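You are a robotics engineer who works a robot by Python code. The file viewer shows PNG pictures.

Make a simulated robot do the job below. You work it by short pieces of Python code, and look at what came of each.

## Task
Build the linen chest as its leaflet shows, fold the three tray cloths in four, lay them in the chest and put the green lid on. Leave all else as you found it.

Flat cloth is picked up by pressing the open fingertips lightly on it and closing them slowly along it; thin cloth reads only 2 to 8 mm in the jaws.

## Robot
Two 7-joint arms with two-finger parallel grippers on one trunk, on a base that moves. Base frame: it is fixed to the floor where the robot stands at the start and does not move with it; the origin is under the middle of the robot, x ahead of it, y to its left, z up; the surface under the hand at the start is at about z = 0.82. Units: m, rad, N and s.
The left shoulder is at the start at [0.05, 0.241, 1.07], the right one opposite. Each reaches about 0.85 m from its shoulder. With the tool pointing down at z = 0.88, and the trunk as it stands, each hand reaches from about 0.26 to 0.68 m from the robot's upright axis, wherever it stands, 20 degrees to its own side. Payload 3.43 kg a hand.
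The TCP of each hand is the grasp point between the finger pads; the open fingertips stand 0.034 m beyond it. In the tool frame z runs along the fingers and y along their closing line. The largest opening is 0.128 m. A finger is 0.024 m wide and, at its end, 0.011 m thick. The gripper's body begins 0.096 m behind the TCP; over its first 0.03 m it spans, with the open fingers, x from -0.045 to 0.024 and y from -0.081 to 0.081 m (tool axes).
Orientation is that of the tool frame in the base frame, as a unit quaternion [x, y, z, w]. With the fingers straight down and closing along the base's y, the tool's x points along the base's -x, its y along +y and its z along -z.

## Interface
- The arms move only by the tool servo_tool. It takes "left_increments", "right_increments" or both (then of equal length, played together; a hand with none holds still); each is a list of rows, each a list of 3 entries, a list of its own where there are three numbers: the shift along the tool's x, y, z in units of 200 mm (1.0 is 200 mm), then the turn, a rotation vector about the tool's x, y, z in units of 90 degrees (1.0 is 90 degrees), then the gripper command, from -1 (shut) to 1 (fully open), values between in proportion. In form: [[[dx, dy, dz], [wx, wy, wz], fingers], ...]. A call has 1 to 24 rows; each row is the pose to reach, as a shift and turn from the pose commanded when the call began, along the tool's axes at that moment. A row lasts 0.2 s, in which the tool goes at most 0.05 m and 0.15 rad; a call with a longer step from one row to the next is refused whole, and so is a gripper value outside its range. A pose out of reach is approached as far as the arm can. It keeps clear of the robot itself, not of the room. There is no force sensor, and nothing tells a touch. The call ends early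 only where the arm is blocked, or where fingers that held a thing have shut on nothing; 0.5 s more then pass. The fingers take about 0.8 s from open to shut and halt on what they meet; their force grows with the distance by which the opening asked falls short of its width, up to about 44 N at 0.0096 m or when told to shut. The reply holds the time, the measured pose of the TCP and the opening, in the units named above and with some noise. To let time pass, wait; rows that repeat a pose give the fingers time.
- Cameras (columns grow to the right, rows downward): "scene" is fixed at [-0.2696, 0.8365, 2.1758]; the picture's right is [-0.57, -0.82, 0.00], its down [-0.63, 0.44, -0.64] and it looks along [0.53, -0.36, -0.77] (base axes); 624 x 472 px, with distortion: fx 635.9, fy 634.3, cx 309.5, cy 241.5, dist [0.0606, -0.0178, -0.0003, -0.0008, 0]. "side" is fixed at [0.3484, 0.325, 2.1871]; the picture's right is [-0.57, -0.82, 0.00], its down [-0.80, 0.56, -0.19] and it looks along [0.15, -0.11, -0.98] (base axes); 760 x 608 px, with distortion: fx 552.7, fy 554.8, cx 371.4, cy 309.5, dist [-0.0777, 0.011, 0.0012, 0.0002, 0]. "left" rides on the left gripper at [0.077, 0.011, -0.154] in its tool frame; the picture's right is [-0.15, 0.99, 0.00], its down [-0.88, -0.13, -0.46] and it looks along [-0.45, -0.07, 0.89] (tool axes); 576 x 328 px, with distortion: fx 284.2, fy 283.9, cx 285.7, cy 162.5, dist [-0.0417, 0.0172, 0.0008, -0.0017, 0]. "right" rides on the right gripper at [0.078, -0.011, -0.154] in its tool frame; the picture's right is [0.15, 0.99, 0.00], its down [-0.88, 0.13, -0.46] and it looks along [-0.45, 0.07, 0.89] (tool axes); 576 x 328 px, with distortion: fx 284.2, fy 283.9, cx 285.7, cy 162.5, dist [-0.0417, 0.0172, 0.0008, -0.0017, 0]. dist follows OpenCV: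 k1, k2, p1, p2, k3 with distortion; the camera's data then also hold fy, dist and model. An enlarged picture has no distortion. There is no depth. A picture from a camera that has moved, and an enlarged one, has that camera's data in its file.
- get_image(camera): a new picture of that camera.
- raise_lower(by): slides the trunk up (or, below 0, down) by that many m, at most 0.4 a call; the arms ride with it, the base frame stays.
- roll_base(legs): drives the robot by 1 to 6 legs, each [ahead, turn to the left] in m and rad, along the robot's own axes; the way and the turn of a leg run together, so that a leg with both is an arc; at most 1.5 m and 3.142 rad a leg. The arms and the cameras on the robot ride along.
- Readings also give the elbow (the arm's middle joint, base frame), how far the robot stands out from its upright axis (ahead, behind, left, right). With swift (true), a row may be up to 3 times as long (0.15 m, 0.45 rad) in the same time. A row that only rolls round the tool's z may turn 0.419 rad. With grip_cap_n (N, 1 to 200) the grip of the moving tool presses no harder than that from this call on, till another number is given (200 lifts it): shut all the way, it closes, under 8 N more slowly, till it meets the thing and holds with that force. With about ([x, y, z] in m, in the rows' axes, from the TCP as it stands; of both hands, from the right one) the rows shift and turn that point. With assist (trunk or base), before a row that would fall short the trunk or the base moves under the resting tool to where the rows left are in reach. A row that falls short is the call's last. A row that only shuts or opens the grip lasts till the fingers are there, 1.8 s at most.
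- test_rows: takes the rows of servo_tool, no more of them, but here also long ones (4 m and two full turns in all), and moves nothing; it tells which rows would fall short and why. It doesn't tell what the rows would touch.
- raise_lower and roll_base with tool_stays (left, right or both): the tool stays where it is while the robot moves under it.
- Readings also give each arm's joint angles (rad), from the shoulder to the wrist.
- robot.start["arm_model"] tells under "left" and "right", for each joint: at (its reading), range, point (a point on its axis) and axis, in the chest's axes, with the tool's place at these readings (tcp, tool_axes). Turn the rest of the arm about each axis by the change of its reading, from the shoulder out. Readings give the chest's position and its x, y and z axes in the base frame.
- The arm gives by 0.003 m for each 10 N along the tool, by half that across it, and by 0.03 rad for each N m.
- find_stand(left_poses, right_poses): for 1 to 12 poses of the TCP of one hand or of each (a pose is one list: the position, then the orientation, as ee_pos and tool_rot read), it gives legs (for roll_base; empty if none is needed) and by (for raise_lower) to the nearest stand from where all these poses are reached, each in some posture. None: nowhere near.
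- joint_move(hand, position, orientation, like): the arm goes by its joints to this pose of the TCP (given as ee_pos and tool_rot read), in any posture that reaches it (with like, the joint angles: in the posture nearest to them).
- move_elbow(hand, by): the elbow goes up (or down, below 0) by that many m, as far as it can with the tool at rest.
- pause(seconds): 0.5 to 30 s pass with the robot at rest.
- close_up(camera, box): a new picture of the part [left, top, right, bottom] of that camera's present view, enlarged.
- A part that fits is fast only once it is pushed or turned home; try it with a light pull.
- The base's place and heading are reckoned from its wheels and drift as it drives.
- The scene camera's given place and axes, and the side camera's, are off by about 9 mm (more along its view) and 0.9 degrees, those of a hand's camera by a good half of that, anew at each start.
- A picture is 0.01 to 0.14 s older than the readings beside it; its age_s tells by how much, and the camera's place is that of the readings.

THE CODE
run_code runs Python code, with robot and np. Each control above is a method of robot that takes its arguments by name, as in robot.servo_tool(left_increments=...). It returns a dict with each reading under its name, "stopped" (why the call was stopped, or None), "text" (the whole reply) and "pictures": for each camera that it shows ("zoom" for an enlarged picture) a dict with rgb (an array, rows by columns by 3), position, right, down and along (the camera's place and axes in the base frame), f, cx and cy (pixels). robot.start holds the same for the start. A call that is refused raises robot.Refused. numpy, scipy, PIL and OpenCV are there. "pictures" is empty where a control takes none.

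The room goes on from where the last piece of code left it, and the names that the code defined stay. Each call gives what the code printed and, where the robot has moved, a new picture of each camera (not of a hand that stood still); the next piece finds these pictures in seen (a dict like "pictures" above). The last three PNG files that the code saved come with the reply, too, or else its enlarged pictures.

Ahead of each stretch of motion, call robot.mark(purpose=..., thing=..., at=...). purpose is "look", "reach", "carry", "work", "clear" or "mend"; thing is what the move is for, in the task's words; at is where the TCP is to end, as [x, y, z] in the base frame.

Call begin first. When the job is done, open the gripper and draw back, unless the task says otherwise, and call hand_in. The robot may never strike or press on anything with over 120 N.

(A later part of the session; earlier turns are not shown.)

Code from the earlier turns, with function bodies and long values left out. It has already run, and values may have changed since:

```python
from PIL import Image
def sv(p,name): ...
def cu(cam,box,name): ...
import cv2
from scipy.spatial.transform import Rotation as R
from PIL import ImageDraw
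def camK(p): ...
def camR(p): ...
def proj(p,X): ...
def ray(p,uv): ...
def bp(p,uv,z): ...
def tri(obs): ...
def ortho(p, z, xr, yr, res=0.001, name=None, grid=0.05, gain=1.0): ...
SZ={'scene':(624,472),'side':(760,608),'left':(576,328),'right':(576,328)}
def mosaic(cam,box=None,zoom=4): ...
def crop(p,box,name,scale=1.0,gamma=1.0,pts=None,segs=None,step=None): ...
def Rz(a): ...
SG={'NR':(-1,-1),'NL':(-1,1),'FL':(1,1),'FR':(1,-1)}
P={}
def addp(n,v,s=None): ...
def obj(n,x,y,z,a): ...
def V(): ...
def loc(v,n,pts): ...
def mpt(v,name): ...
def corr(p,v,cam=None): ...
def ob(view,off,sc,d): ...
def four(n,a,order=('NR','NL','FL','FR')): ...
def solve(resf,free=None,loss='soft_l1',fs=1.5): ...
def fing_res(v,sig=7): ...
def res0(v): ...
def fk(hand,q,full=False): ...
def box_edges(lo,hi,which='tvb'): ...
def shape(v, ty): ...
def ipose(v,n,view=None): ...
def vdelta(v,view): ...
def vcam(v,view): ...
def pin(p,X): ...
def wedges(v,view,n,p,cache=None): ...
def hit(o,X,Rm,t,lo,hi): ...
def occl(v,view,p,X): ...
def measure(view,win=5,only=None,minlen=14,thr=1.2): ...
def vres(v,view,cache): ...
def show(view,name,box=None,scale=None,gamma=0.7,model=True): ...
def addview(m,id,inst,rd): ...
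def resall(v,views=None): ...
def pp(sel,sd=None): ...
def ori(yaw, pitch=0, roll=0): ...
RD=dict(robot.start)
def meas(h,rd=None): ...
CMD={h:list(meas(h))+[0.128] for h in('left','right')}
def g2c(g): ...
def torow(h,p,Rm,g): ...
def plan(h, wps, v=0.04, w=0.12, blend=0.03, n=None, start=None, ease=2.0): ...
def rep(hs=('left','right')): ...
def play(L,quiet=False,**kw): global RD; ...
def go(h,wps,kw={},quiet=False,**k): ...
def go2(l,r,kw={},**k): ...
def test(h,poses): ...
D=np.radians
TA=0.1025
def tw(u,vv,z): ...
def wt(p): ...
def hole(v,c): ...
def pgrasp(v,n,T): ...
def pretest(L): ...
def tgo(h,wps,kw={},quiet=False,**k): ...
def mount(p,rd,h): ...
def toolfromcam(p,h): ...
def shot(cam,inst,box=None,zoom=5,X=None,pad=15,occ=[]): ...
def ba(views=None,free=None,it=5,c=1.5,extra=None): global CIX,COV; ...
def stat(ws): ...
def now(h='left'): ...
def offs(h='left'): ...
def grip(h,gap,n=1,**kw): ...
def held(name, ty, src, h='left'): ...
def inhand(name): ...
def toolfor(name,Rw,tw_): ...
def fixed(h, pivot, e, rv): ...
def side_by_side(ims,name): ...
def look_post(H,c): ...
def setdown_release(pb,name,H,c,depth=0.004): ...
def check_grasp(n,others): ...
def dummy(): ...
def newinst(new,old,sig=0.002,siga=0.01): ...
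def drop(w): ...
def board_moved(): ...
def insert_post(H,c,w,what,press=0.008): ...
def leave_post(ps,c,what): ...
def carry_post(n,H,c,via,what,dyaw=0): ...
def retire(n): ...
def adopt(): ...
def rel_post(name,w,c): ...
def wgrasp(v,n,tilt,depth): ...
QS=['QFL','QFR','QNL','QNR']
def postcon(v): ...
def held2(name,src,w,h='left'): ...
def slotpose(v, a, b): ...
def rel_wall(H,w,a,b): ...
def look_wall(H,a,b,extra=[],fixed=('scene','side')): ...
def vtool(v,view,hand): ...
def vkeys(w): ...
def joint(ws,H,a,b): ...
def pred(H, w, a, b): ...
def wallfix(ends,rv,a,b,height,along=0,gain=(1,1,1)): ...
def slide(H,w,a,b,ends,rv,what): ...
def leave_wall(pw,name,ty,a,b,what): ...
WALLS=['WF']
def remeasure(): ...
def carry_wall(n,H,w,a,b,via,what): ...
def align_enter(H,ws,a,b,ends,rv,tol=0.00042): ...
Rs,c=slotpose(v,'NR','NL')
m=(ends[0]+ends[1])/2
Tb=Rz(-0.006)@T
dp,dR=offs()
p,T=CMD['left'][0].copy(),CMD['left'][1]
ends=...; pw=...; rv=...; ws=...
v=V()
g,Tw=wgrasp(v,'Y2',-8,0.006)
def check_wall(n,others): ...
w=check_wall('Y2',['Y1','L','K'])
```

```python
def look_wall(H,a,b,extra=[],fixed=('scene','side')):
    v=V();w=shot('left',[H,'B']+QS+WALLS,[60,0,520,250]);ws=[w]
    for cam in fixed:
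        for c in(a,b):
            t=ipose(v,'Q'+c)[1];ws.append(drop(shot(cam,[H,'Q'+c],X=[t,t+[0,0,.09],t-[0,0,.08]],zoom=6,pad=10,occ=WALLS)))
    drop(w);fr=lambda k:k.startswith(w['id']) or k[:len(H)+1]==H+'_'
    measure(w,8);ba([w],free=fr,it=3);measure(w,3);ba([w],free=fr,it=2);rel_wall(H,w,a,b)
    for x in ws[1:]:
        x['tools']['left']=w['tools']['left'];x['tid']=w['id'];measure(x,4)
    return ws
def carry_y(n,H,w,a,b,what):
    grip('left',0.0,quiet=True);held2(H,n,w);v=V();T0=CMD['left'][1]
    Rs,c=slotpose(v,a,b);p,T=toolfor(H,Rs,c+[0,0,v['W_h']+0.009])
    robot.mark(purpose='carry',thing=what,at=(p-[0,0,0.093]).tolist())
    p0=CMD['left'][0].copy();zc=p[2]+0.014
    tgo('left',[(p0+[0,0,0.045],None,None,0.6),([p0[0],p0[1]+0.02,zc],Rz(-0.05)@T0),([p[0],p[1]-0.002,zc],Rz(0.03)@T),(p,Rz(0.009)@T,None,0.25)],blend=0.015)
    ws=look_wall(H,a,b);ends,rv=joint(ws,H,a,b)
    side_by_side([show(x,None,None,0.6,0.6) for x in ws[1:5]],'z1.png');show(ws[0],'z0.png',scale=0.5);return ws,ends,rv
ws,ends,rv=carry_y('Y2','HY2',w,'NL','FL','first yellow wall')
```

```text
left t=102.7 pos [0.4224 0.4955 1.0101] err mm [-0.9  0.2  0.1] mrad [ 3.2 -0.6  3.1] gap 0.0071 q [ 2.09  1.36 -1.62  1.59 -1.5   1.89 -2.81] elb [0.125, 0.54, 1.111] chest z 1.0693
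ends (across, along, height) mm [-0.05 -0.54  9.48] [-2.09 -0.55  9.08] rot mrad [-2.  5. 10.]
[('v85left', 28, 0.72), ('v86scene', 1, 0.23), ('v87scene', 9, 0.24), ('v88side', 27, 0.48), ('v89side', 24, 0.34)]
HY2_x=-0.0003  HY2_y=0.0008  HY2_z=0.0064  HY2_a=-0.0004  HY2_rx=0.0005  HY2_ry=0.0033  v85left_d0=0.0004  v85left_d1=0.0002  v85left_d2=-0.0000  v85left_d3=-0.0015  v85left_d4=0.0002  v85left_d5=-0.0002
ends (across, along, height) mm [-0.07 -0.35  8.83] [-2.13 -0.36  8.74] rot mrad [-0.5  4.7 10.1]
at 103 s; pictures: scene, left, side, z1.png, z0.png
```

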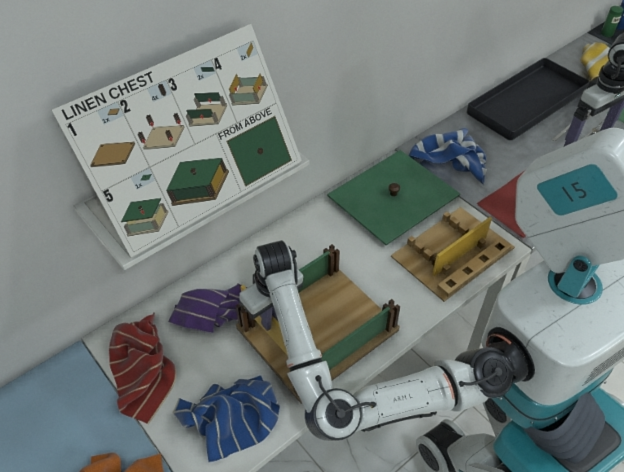

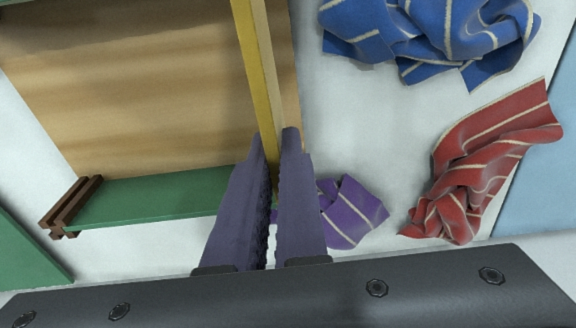

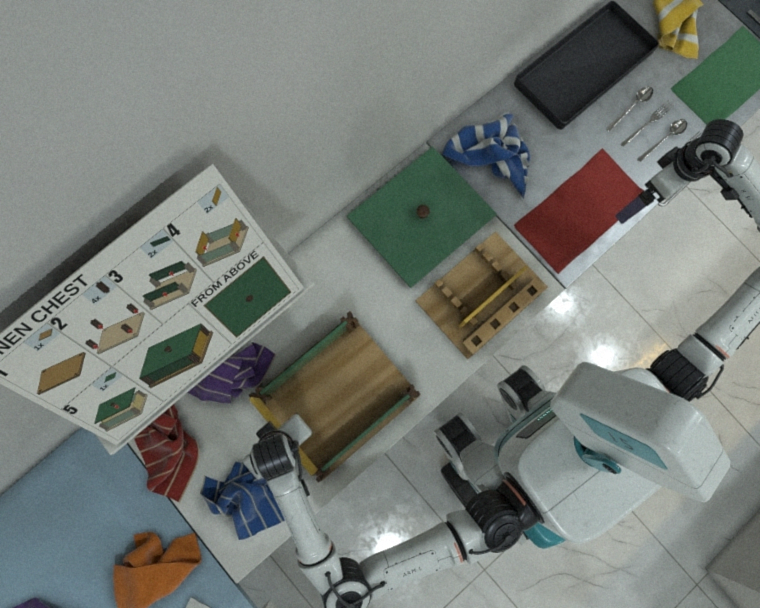

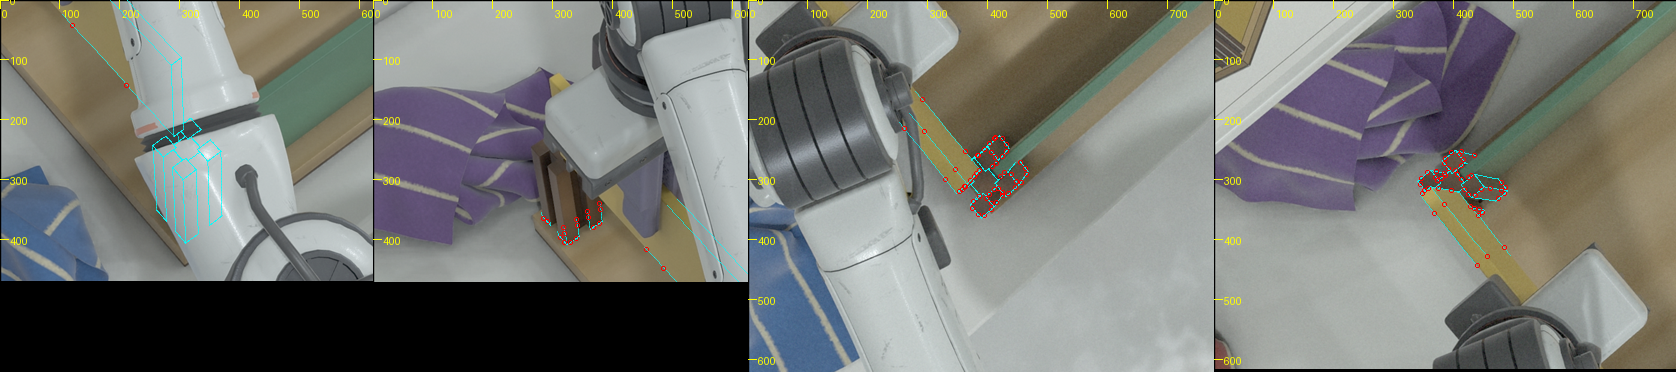

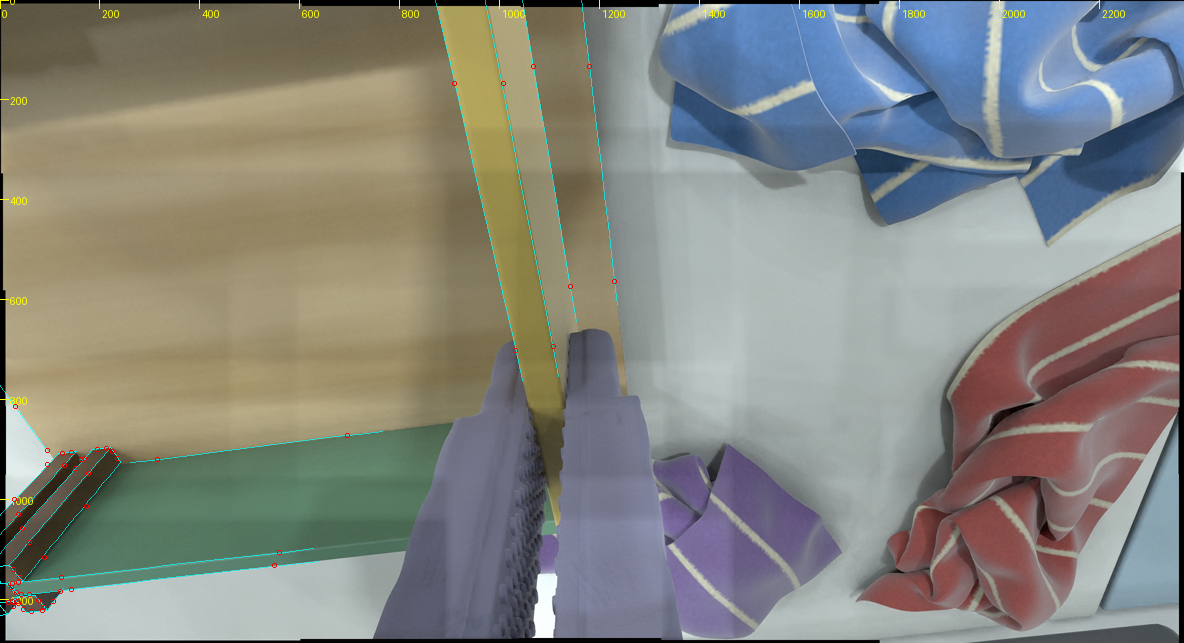

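```python
p,T=wallfix(ends,rv,'NL','FL',0.0016,gain=(0,0,1))
p0,T0=CMD['left'][0].copy(),CMD['left'][1]
play({'left':plan('left',[(p,T)],n=2)});ends,rv=pred('HY2',ws[0],'NL','FL')
ws=look_wall('HY2','NL','FL');ends,rv=joint(ws,'HY2','NL','FL');dummy()
```

```text
left t=103.5 pos [0.423  0.4942 1.0024] err mm [-0.8 -0.  -0.4] mrad [1.8 1.5 3. ] gap 0.0071 q [ 2.07  1.36 -1.62  1.6  -1.5   1.87 -2.81] elb [0.123, 0.541, 1.108] chest z 1.0693
ends (across, along, height) mm [0.37 0.   1.54] [0.06 0.   1.33] rot mrad [-1.   4.2  1.5]
ends (across, along, height) mm [ 0.54 -0.15  2.1 ] [ 0.27 -0.15  1.53] rot mrad [-2.8  4.4  1.3]
[('v90left', 27, 0.77), ('v91scene', 2, 0.05), ('v92scene', 6, 0.25), ('v93side', 29, 0.46), ('v94side', 26, 0.36)]
HY2_x=-0.0002  HY2_y=0.0008  HY2_z=0.0064  HY2_a=-0.0009  HY2_rx=0.0000  HY2_ry=0.0031  v90left_d0=0.0005  v90left_d1=0.0001  v90left_d2=-0.0002  v90left_d3=-0.0018  v90left_d4=0.0004  v90left_d5=-0.0003
ends (across, along, height) mm [0.49 0.01 1.45] [0.29 0.01 1.07] rot mrad [-1.9  3.7  1. ]
at 104 s; pictures: scene, left, side, d.png
```

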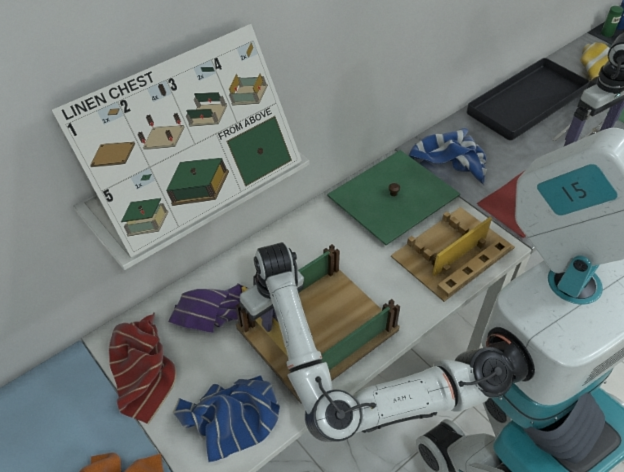

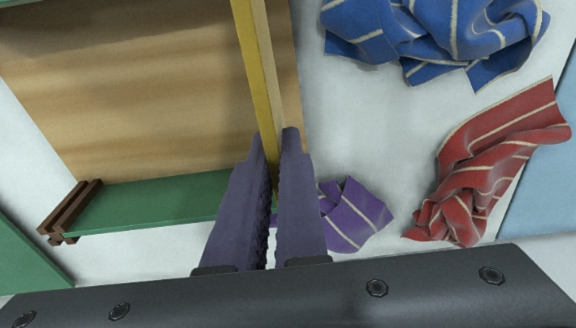

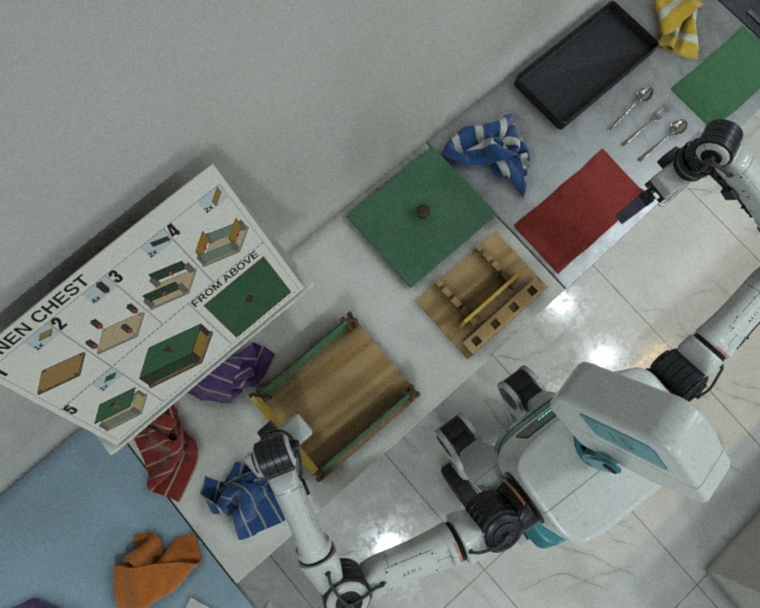

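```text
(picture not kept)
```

```python
def enter_slide(H,ws,a,b,ends,rv,what,k=0.7):
    v=V();Rs,c=slotpose(v,a,b);m=(ends[0]+ends[1])/2
    p=CMD['left'][0]-Rs@[m[0]*k,m[1]*k,0];T=Rz(-0.0005)@CMD['left'][1]
    play({'left':[(p-[0,0,z],T,0.0) for z in(0.0008,0.003,0.0055,0.0075)]});ends,rv=pred(H,ws[0],a,b)
    if max(ends[0][2],ends[1][2])>-0.003: print('not entered');return None
    return slide(H,ws[0],a,b,ends,rv,what)
pw=enter_slide('HY2',ws,'NL','FL',ends,rv,'first yellow wall')
```

```text
left t=104.6 pos [0.4233 0.4945 0.9951] err mm [-0.5 -0.  -0.2] mrad [ 1.9 -0.6  3.6] gap 0.0071 q [ 2.06  1.38 -1.63  1.61 -1.51  1.86 -2.81] elb [0.121, 0.541, 1.106] chest z 1.0693
ends (across, along, height) mm [ 0.34  0.52 -6.15] [ 0.09  0.52 -6.36] rot mrad [-1.   3.2  1.3]
left t=105.9 pos [0.4233 0.4945 0.9563] err mm [-0.3 -0.1  0.2] mrad [ 3.1 -0.1  4. ] gap 0.0071 q [ 1.98  1.42 -1.65  1.67 -1.53  1.76 -2.8 ] elb [0.111, 0.545, 1.094] chest z 1.0693
left t=107.3 pos [0.4231 0.4941 0.9169] err mm [-0.4 -0.5  3.1] mrad [3.  2.  3.9] gap 0.0071 q [ 1.9   1.46 -1.68  1.71 -1.55  1.66 -2.8 ] elb [0.103, 0.547, 1.085] chest z 1.0695
ends (across, along, height) mm [  0.64   0.   -84.25] [  0.52   0.   -84.72] rot mrad [-2.3  3.6  0.6]
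at 107 s; pictures: scene, left, side
```

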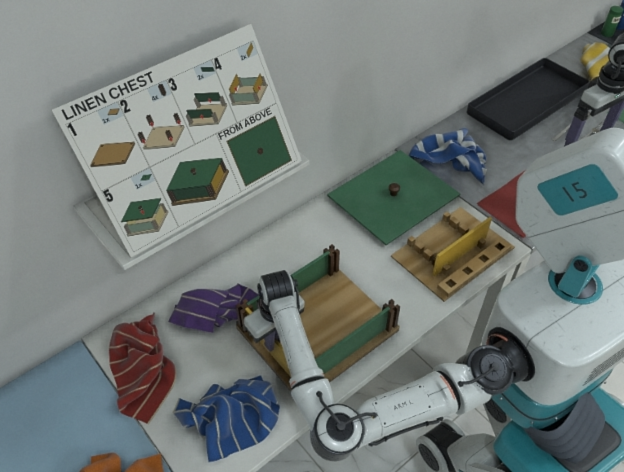

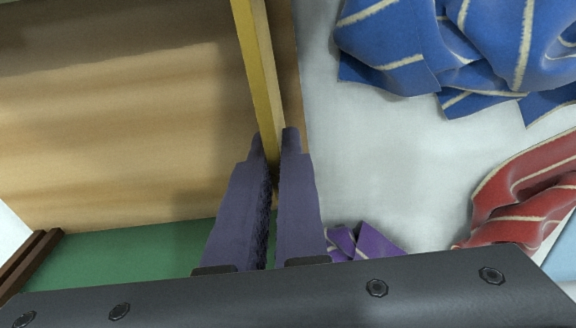

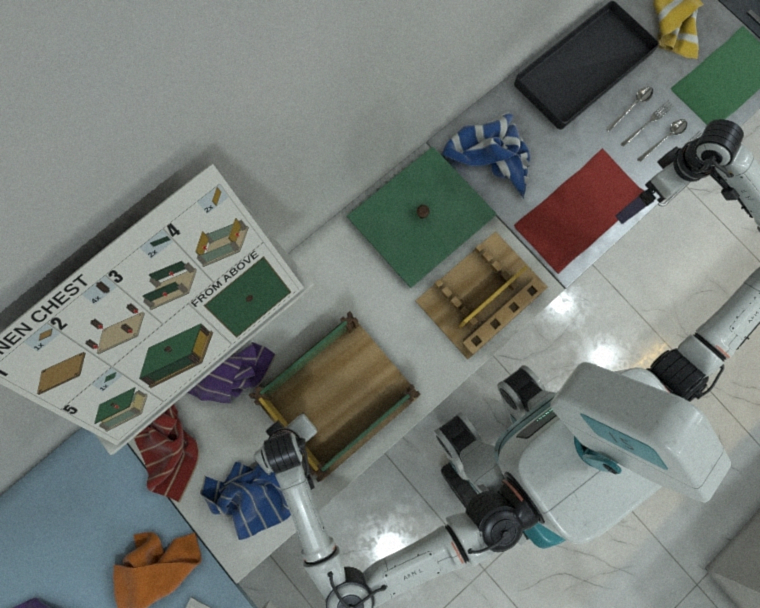

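```python
leave_wall(pw,'WL','Y','NL','FL','first yellow wall');WALLS.append('WL')
v=V();g,Tw=wgrasp(v,'Y1',-5,0.006)
robot.mark(purpose='reach',thing='second yellow wall',at=g.tolist())
tgo('left',[(pw+[0,0,0.06],None,None,0.7),(g+[0,0.03,0.075],Tw,0.018),(g+[0,0,0.05],Tw,None,0.6),(g,Tw,None,0.5)],blend=0.015)
w=check_wall('Y1',['L','K'])
a,b=remeasure()
T,tc=vtool(V(),w,'left');assert abs((T.T@(ipose(V(),'Y1')[1]-tc))[1])<0.0015
ws,ends,rv=carry_y('Y1','HY1',w,'NR','FR','second yellow wall')
```

```text
left t=113.1 pos [ 0.4116 -0.086   0.9032] err mm [-0.1  0.   0.1] mrad [ 2.1 -2.9 -1.6] gap 0.0172 q [ 1.93 -0.13 -1.79  1.31 -1.16  1.51 -0.1 ] elb [0.336, 0.182, 1.174] chest z 1.0699
in tool [-0.0004  0.0003 -0.0067] normal [-0.0023 -1.      0.0024]
v95left_d0=0.0002  v95left_d1=-0.0002  v95left_d2=-0.0008  v95left_d3=-0.0001  v95left_d4=-0.0018  v95left_d5=-0.0003
[('v95left', 4, 0.79)]
[('v96side', 132, 0.45), ('v97scene', 138, 0.26)]
{'B': [0.05, 0.01, -0.48], 'QFL': [0.39, -0.09, 0.5], 'QFR': [-0.01, -0.0, -0.51], 'QNL': [0.1, -0.03, -3.32], 'QNR': [0.02, 0.01, 1.22], 'WF': [0.01, 0.01, -0.16, 0.05], 'WN': [0.01, -0.02, -0.01, 0.01], 'WL': [0.11, -0.68, -0.31, 0.11]}
left t=118.1 pos [0.4483 0.2262 1.0097] err mm [-0.3  0.2 -0.1] mrad [ 1.8 -2.8  5.3] gap 0.0071 q [ 1.95  0.83 -1.49  1.78 -1.32  1.82 -2.05] elb [0.258, 0.456, 1.154] chest z 1.0699
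ends (across, along, height) mm [1.47 0.23 8.68] [-0.61  0.22  9.36] rot mrad [ 3.3  0.7 10.2]
[('v98left', 12, 0.66), ('v99scene', 32, 0.26), ('v100scene', 14, 0.35), ('v101side', 19, 0.78), ('v102side', 28, 0.34)]
HY1_x=-0.0002  HY1_y=-0.0000  HY1_z=0.0063  HY1_a=-0.0030  HY1_rx=0.0009  HY1_ry=-0.0004  v98left_d0=0.0003  v98left_d1=0.0002  v98left_d2=-0.0001  v98left_d3=-0.0025  v98left_d4=0.0004  v98left_d5=-0.0002
ends (across, along, height) mm [0.69 0.69 8.14] [-1.16  0.68  8.86] rot mrad [ 3.5 -0.4  9. ]
at 118 s; pictures: scene, left, side, z1.png, z0.png
```

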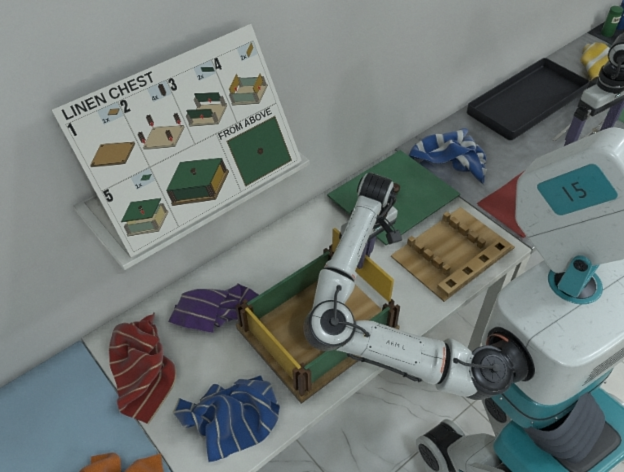

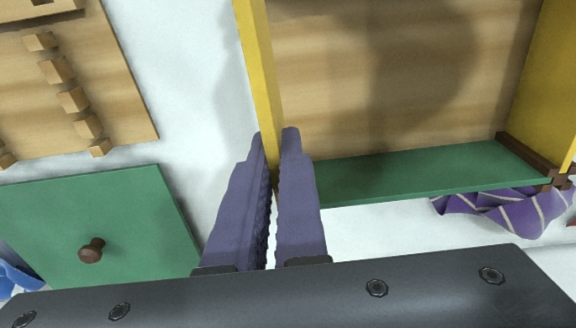

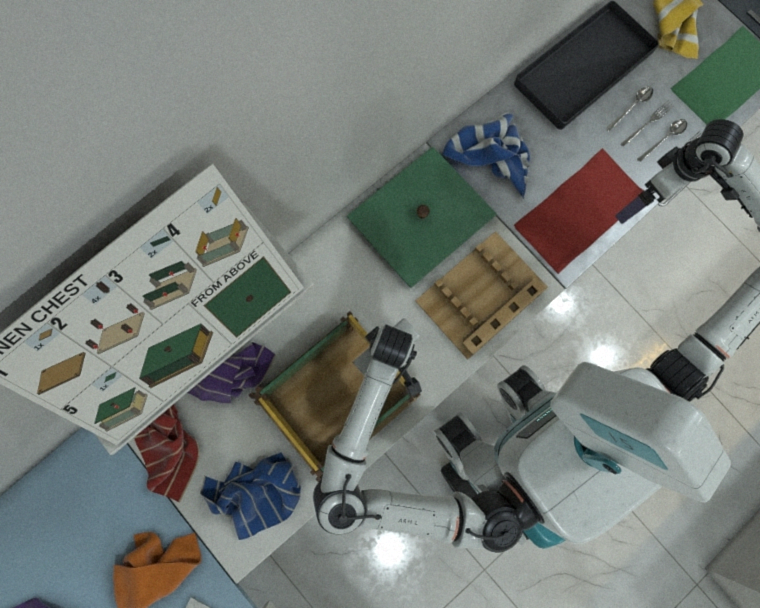

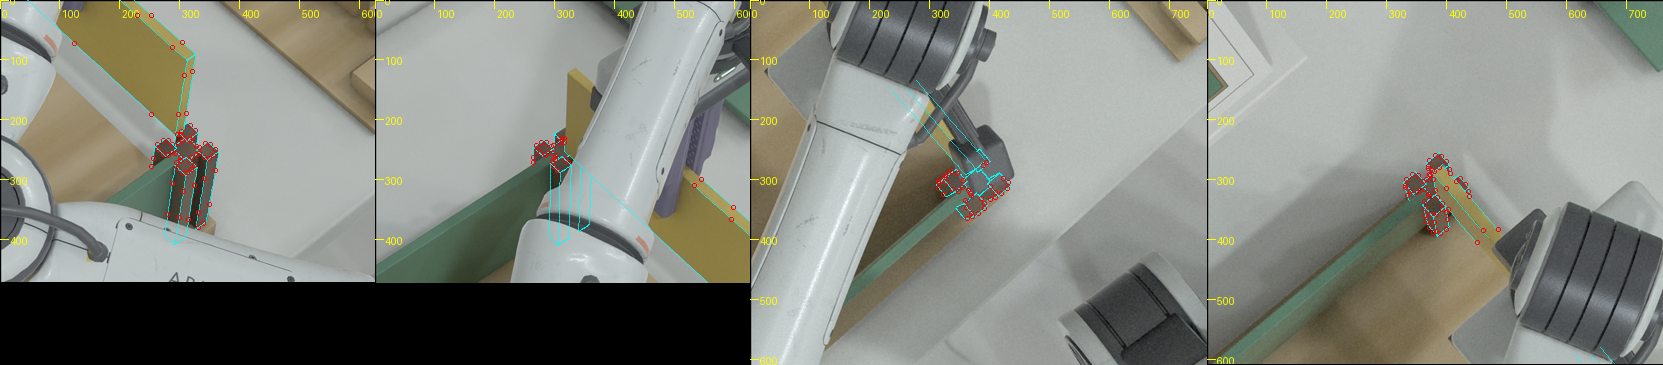

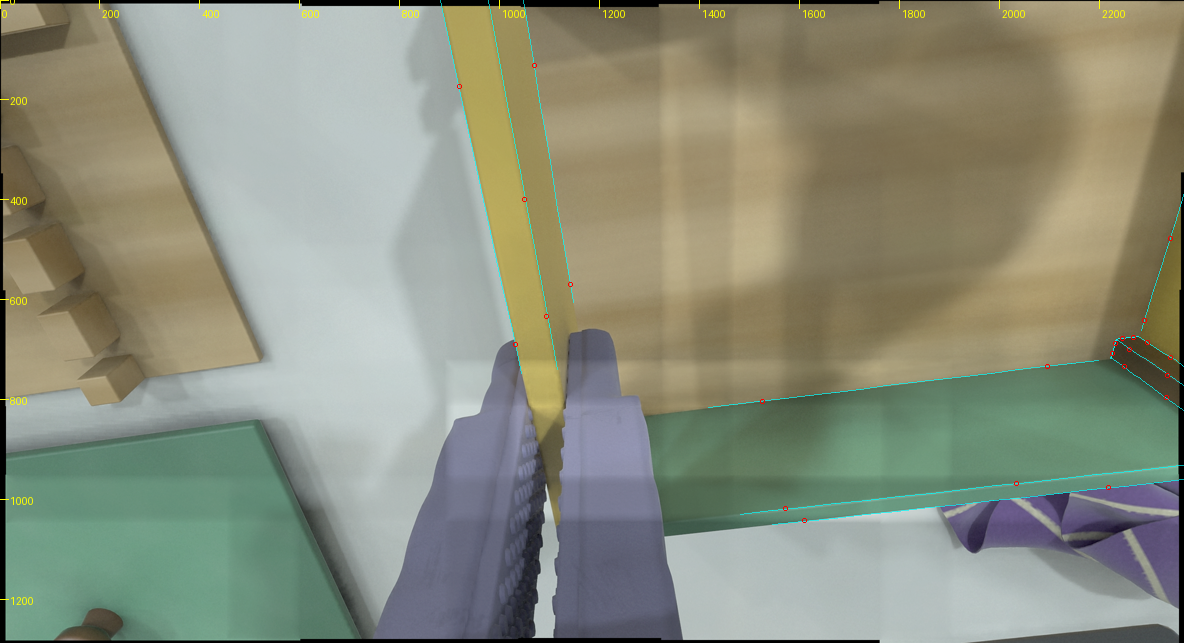

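```python
p,T=wallfix(ends,rv,'NR','FR',0.002,gain=(0,0,1))
play({'left':plan('left',[(p,T)],n=2)})
ws=look_wall('HY1','NR','FR');ends,rv=joint(ws,'HY1','NR','FR');dummy()
pw=None
if abs(rv[2])<0.0035 and abs(ends[0][0]+ends[1][0])<0.0016 and abs(ends[0][1])<0.0009:
    pw=enter_slide('HY1',ws,'NR','FR',ends,rv,'second yellow wall')
```

```text
left t=119.0 pos [0.4476 0.2252 1.0036] err mm [-0.3 -0.5  0.3] mrad [ 2.2 -2.8  4.4] gap 0.0071 q [ 1.94  0.83 -1.5   1.79 -1.33  1.8  -2.06] elb [0.258, 0.457, 1.151] chest z 1.0699
ends (across, along, height) mm [ 1.58 -0.6   2.47] [ 1.24 -0.6   3.06] rot mrad [2.9 1.  1.6]
[('v103left', 12, 0.73), ('v104scene', 32, 0.28), ('v105scene', 14, 0.37), ('v106side', 18, 0.53), ('v107side', 25, 0.41)]
HY1_x=-0.0002  HY1_y=-0.0000  HY1_z=0.0063  HY1_a=-0.0030  HY1_rx=0.0017  HY1_ry=-0.0003  v103left_d0=0.0005  v103left_d1=0.0003  v103left_d2=-0.0001  v103left_d3=-0.0027  v103left_d4=0.0003  v103left_d5=-0.0004
ends (across, along, height) mm [ 0.71 -0.04  1.78] [ 0.59 -0.05  2.56] rot mrad [ 3.8 -0.4  0.6]
left t=120.1 pos [0.448  0.2264 0.9956] err mm [ 0.1  0.3 -0.2] mrad [ 2.2 -2.8  4.9] gap 0.0071 q [ 1.92  0.84 -1.5   1.8  -1.34  1.79 -2.06] elb [0.258, 0.459, 1.147] chest z 1.0699
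ends (across, along, height) mm [-0.42  0.68 -6.03] [-0.6   0.67 -5.06] rot mrad [ 4.8 -0.5  0.9]
left t=121.4 pos [0.4478 0.2264 0.9563] err mm [0.  0.4 0.1] mrad [-3.8  1.1 -1.1] gap 0.0071 q [ 1.87  0.87 -1.56  1.86 -1.39  1.7  -2.05] elb [0.256, 0.465, 1.133] chest z 1.0692
left t=122.8 pos [0.4476 0.2261 0.9169] err mm [-0.1  0.3  3.3] mrad [-1.8 -0.8  1. ] gap 0.0071 q [ 1.8   0.89 -1.58  1.9  -1.46  1.64 -2.04] elb [0.256, 0.469, 1.116] chest z 1.0694
ends (across, along, height) mm [ -0.42  -0.28 -84.33] [  0.4   -0.28 -84.6 ] rot mrad [-1.3 -3.7 -4. ]
at 123 s; pictures: scene, left, side, d.png
```

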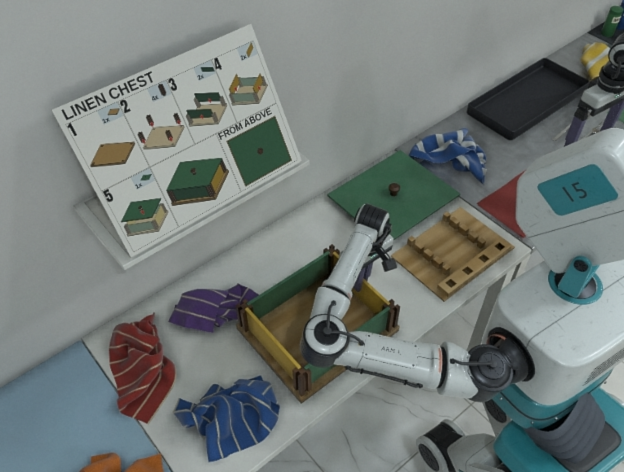

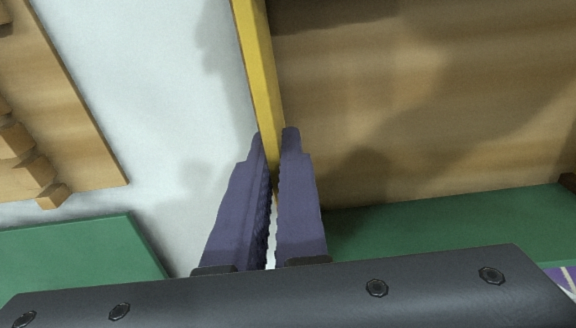

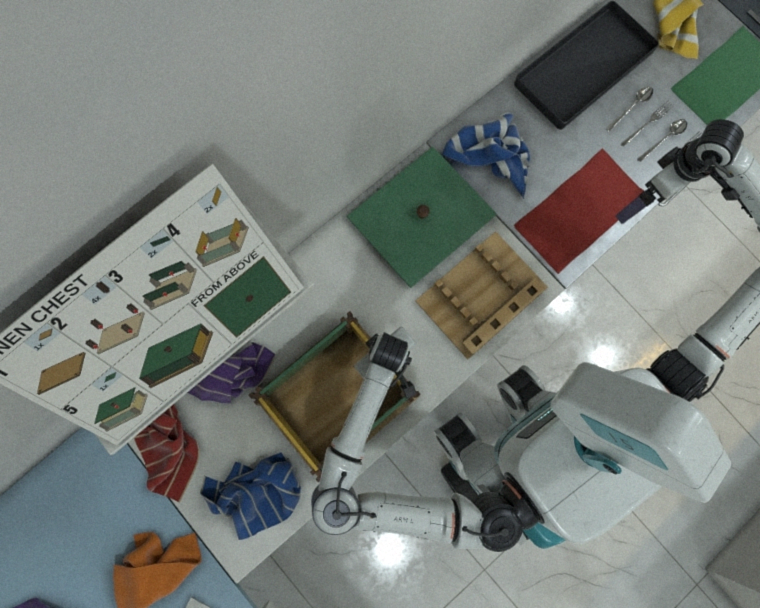

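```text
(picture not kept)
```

```python
ZT=0.8205
def tmosaic(cam,ur,vr,zoom=6,z=ZT):
    X=[tw(a,b,zz) for a in ur for b in vr for zz in(z,z+0.05)]
    p=robot.get_image(camera=cam)['pictures'][cam];p['cam']=cam;U=proj(corr(p,V()),X)
    return corr(mosaic(cam,[U[:,0].min()-3,U[:,1].min()-3,U[:,0].max()+3,U[:,1].max()+3],zoom),V())
def tortho(p,ur,vr,name=None,z=ZT+0.003,res=0.0005,grid=0.05,gamma=0.7,pts=[],lines=[]):
    us=np.arange(ur[1],ur[0],-res);vs=np.arange(vr[1],vr[0],-res);Vv,Uu=np.meshgrid(vs,us)
    X=np.c_[Uu.ravel(),Vv.ravel(),np.full(Uu.size,z)]@Rz(TA).T
    uv=proj(p,X).reshape(*Uu.shape,2).astype(np.float32);uv[((X-p['position'])@p['along']<0.02).reshape(Uu.shape)]=-9
    im=cv2.remap(np.asarray(p['rgb']).astype(np.uint8),uv[...,0],uv[...,1],cv2.INTER_CUBIC);im=(255*(im/255.)**gamma).astype(np.uint8)
    I=Image.fromarray(im);d=ImageDraw.Draw(I,'RGBA');f=lambda q:((vr[1]-q[1])/res,(ur[1]-q[0])/res)
    if grid:
        for x in np.arange(np.ceil(ur[0]/grid)*grid,ur[1],grid): r=(ur[1]-x)/res;d.line([(0,r),(I.width,r)],fill=(255,255,255,45));d.text((2,r-10),f'{x:.2f}',fill=(255,255,0,255))
        for y in np.arange(np.ceil(vr[0]/grid)*grid,vr[1],grid): c=(vr[1]-y)/res;d.line([(c,0),(c,I.height)],fill=(255,255,255,45));d.text((c+2,2),f'{y:.2f}',fill=(255,255,0,255))
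    for q in pts: x,y=f(q);d.ellipse([x-4,y-4,x+4,y+4],outline=(0,255,0,255))
    for l in lines: d.line([f(q) for q in l],fill=(0,255,255,200))
    if name:I.save(name)
    return I
Cs=tmosaic('side',(0.28,0.74),(0.33,0.95));Cc=tmosaic('scene',(0.28,0.84),(0.33,0.95))
tortho(Cs,(0.27,0.84),(0.33,0.95),'z0.png');tortho(Cc,(0.27,0.84),(0.33,0.95),'z1.png')
print(wt([P['B_x'][0],P['B_y'][0],0]))
```

```text
[0.4711 0.3146 0.    ]
at 123 s; pictures: z0.png, z1.png
```

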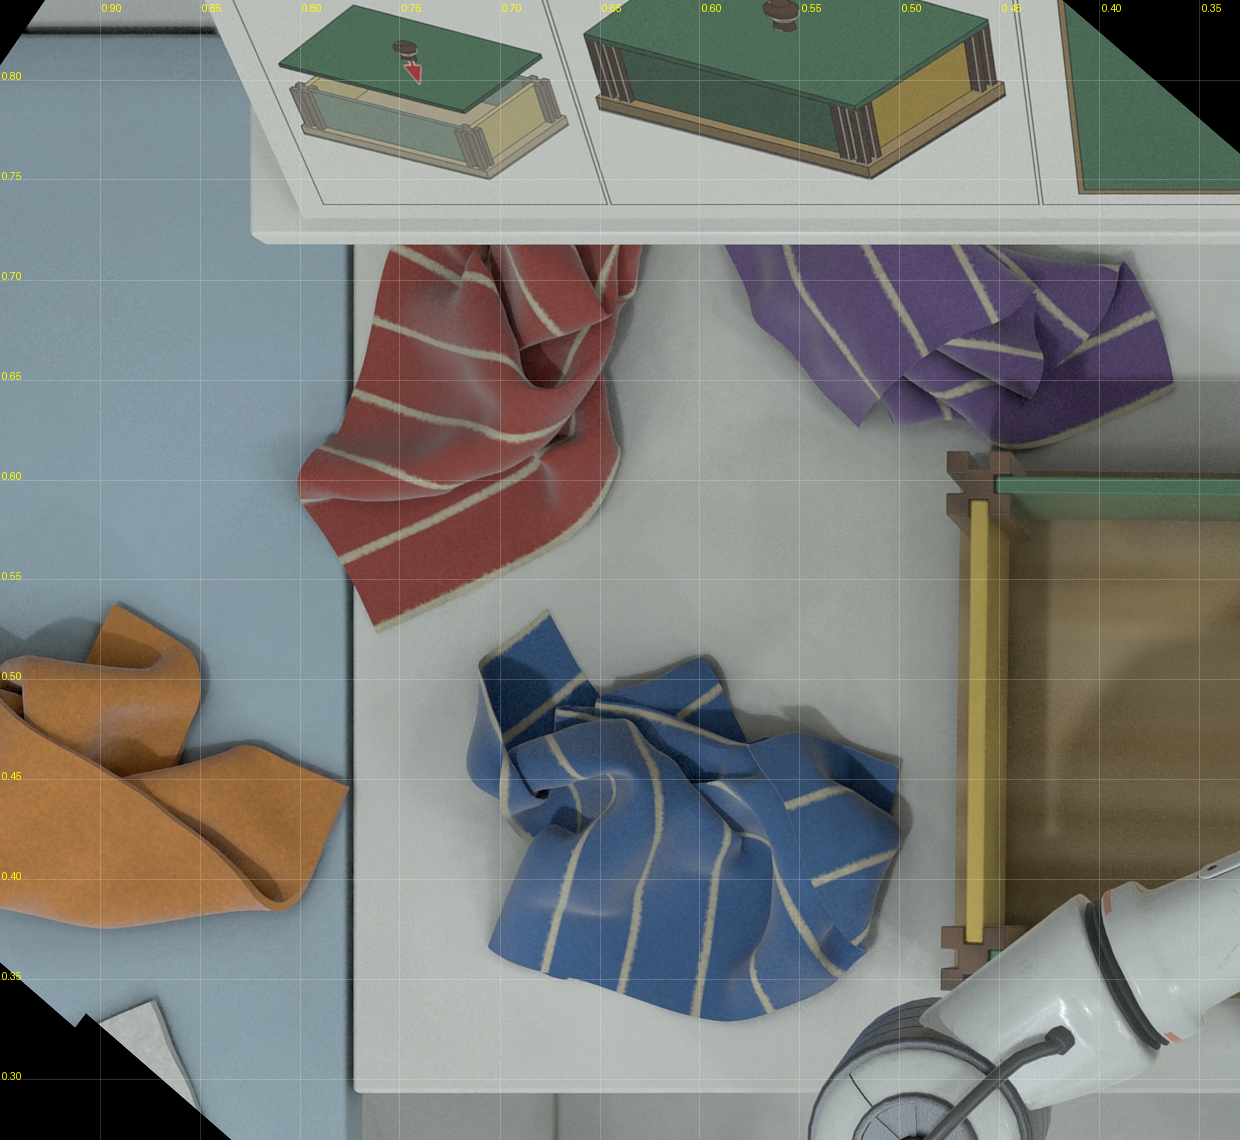

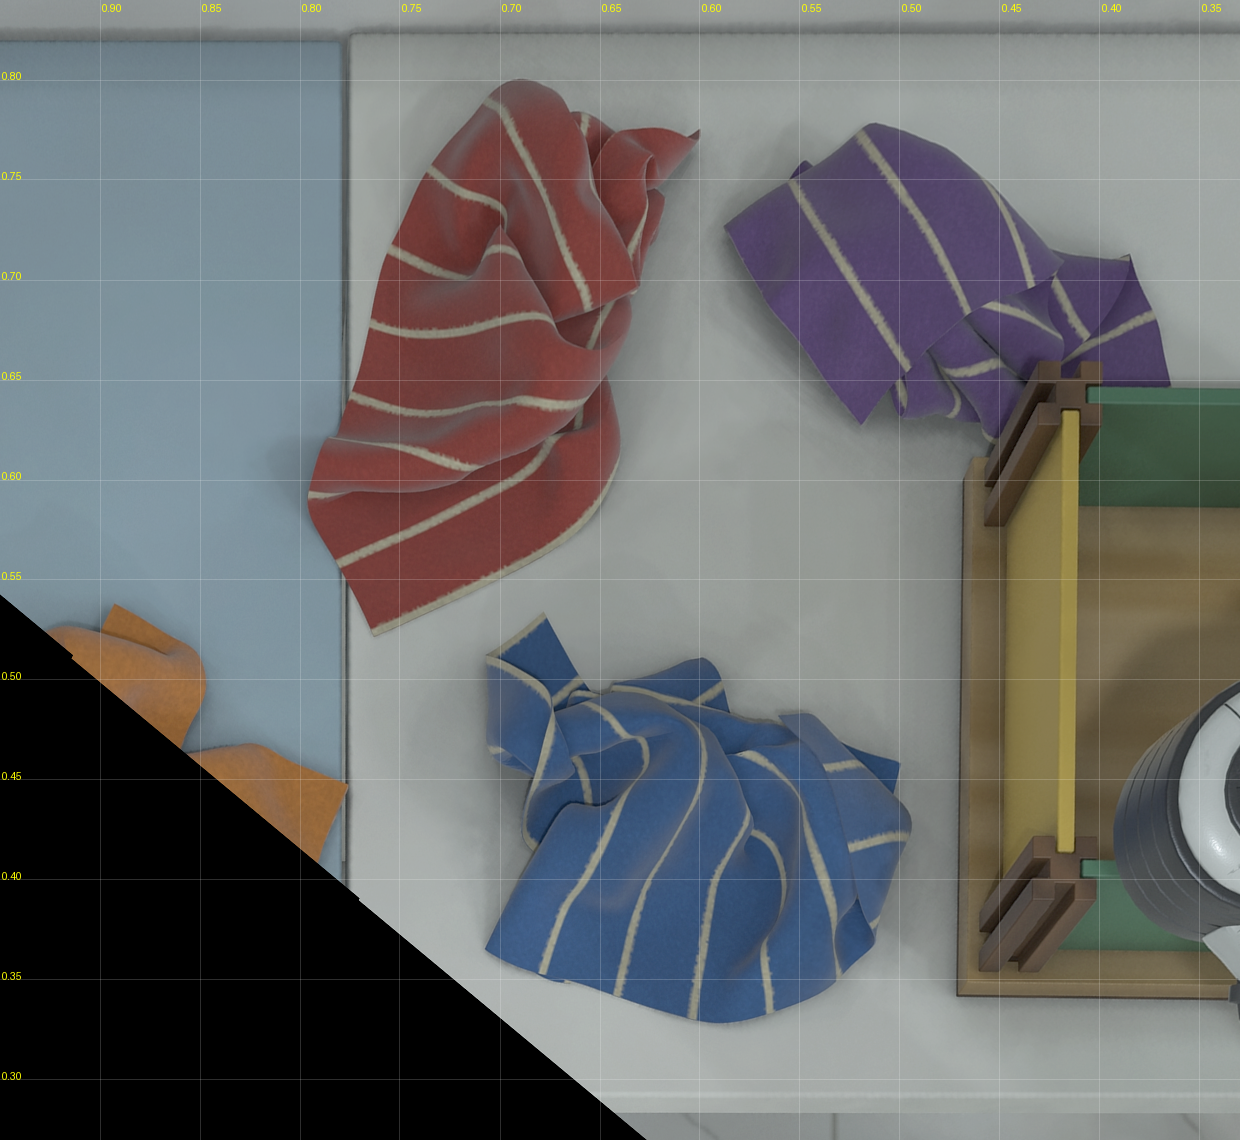

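```python
leave_wall(pw,'WR','Y','NR','FR','second yellow wall');WALLS.append('WR')
v=V();Tq=ori(v['B_a']+D(90));e0=loc(v,'B',[0,0.155+0.012+0.004,0])[0];e0[2]=ZT+0.034+0.005
robot.mark(purpose='reach',thing='linen chest',at=e0.tolist())
tgo('left',[(pw+[0,0,0.062],None,None,0.7),(e0+[0,-0.01,0.125],Tq,0.12),(e0+[0,0,0.06],Tq,0.12,0.8),(e0,Tq,None,0.5)],blend=0.015)
a,b=remeasure();show(a,'z0.png',scale=0.6,model=False)
```

```text
left t=128.4 pos [0.4206 0.5315 0.8592] err mm [-0.5  0.1 -0.3] mrad [ 2.8  0.1 -0.6] gap 0.1187 q [ 1.72  1.4  -1.66  1.51 -1.55  1.63 -1.37] elb [0.121, 0.544, 1.078] chest z 1.0696
[('v108side', 134, 0.41), ('v109scene', 73, 0.28)]
{'B': [0.15, -0.07, 0.47], 'QFL': [-0.02, 0.04, 5.15], 'QFR': [0.04, -0.02, -0.78], 'QNL': [-0.33, 0.03, 1.11], 'QNR': [0.09, 0.0, 0.57], 'WF': [0.01, -0.08, 0.05, -0.1], 'WN': [-0.01, 0.05, 0.64, 0.07], 'WL': [-0.05, 0.05, -0.21, 0.29], 'WR': [-0.46, -0.22, -3.79, 0.09]}
at 128 s; pictures: scene, left, side, z0.png
```

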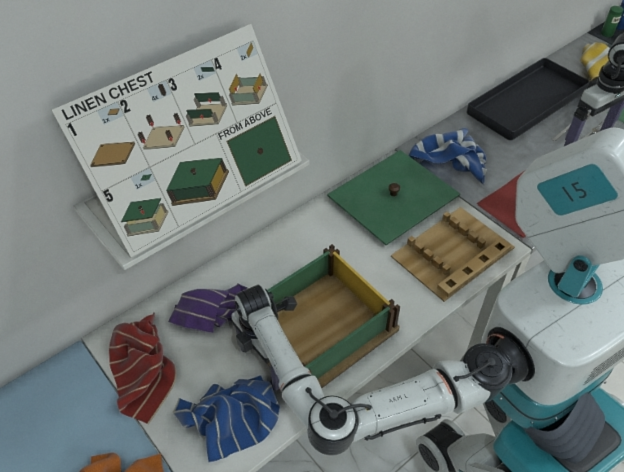

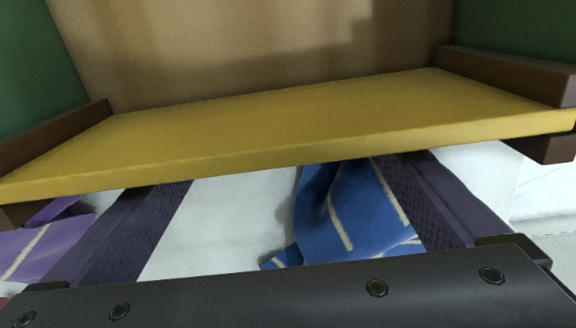

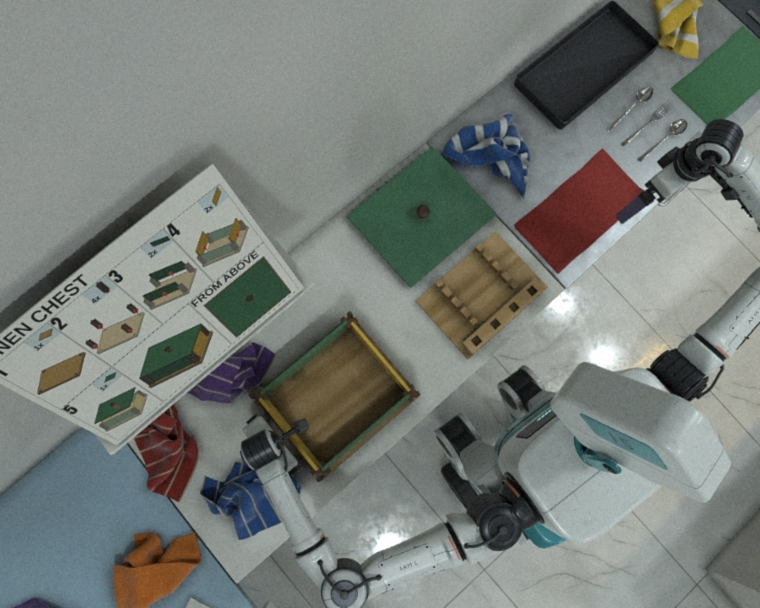

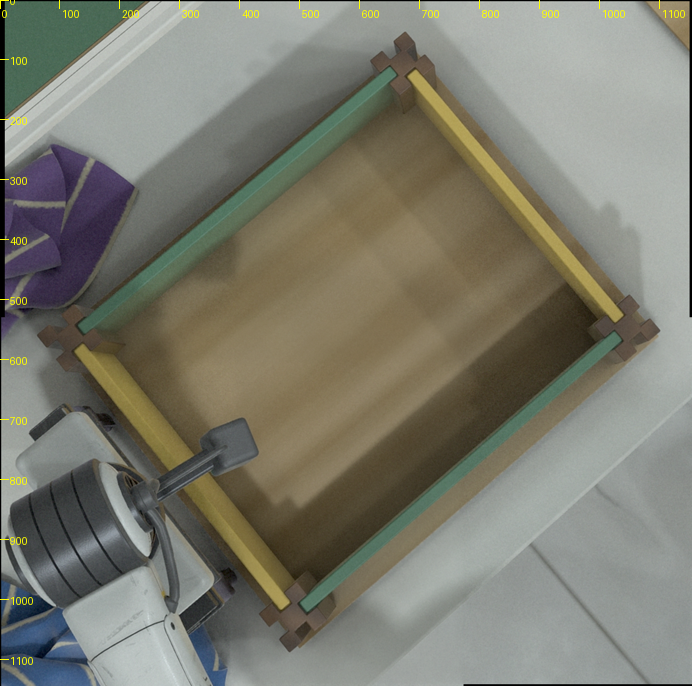

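```python
d=Rz(P['B_a'][0])@[0,-1,0]
robot.mark(purpose='work',thing='linen chest',at=(e0+0.125*d).tolist())
tgo('left',[(e0+0.125*d,Tq)],v=0.016)
for n in['B']+QS+WALLS:
    P[n+'_x'][0]+=d[0]*0.119;P[n+'_y'][0]+=d[1]*0.119
v=V();cor=[mpt(v,'B.'+c)+[0,0,z] for c in SG for z in(0,0.09)]
a=drop(shot('side',['B']+QS+WALLS,X=cor,zoom=5,pad=10));show(a,'z0.png',scale=0.8)
```

```text
left t=130.9 pos [0.4321 0.4091 0.8593] err mm [-0.3  2.2 -0.2] mrad [ 7.1 -1.1  2.2] gap 0.1187 q [ 1.75  1.27 -1.71  1.77 -1.52  1.6  -0.98] elb [0.158, 0.532, 1.088] chest z 1.0713
at 131 s; pictures: scene, left, side, z0.png
```

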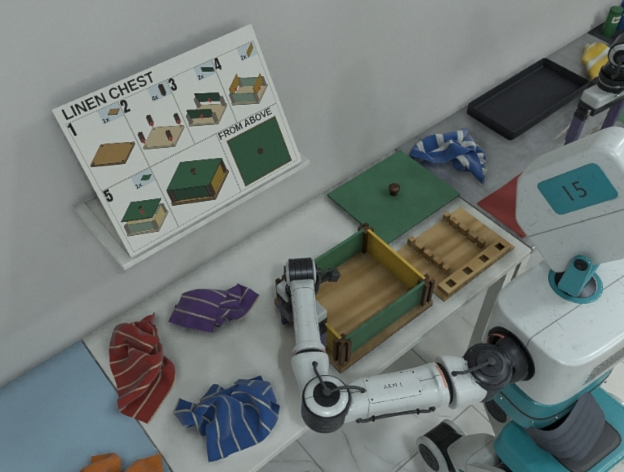

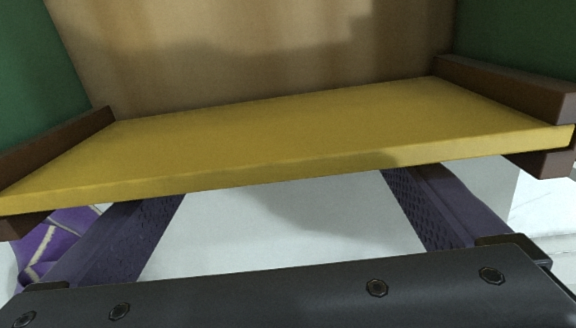

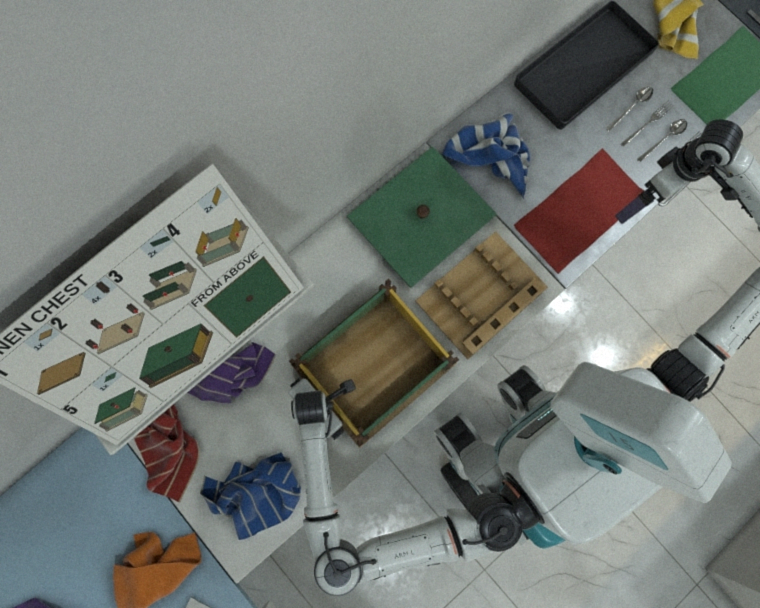

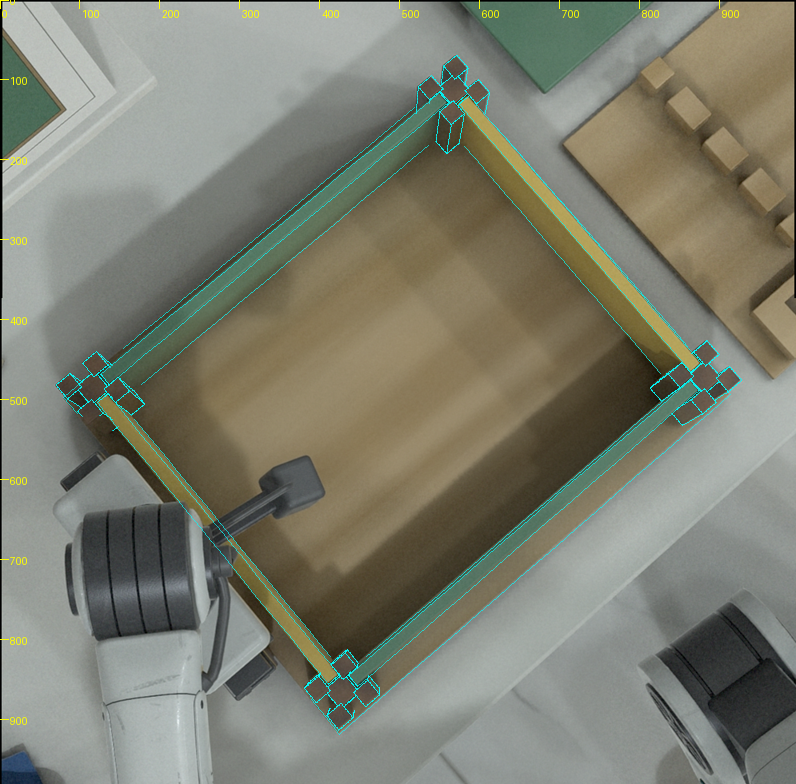

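```python
a,b=remeasure()
def zoomat(cam,X,half,name=None,gamma=0.65,scale=None):
    p=robot.get_image(camera=cam)['pictures'][cam];p['cam']=cam;U=proj(corr(p,V()),[X])[0];W,H=SZ[cam];hw,hh=half,half*H/W
    l=float(np.clip(U[0]-hw,0,W-2*hw));t=float(np.clip(U[1]-hh,0,H-2*hh))
    z=robot.close_up(camera=cam,box=[l,t,l+2*hw,t+2*hh])['pictures']['zoom'];z['cam']=cam;z=corr(z,V())
    if name: crop(z,[0,0,z['rgb'].shape[1],z['rgb'].shape[0]],name,scale or 1300/W,gamma)
    return z
zb1=zoomat('side',tw(0.43,0.61,0.83),64,'z0.png');zb2=zoomat('scene',tw(0.43,0.61,0.83),62,'z1.png')
```

```text
[('v111side', 128, 0.49), ('v112scene', 108, 0.29)]
{'B': [0.69, 0.58, 0.76], 'QFL': [0.56, 0.7, -2.71], 'QFR': [0.83, 0.69, 0.78], 'QNL': [1.02, 0.43, 1.79], 'QNR': [0.77, 0.57, 0.92], 'WF': [0.68, 0.62, 0.39, 0.09], 'WN': [0.73, 0.51, -2.0, -0.09], 'WL': [0.7, 0.59, 0.44, -0.34], 'WR': [0.73, 0.67, 0.66, 0.15]}
at 131 s; pictures: z0.png, z1.png
```

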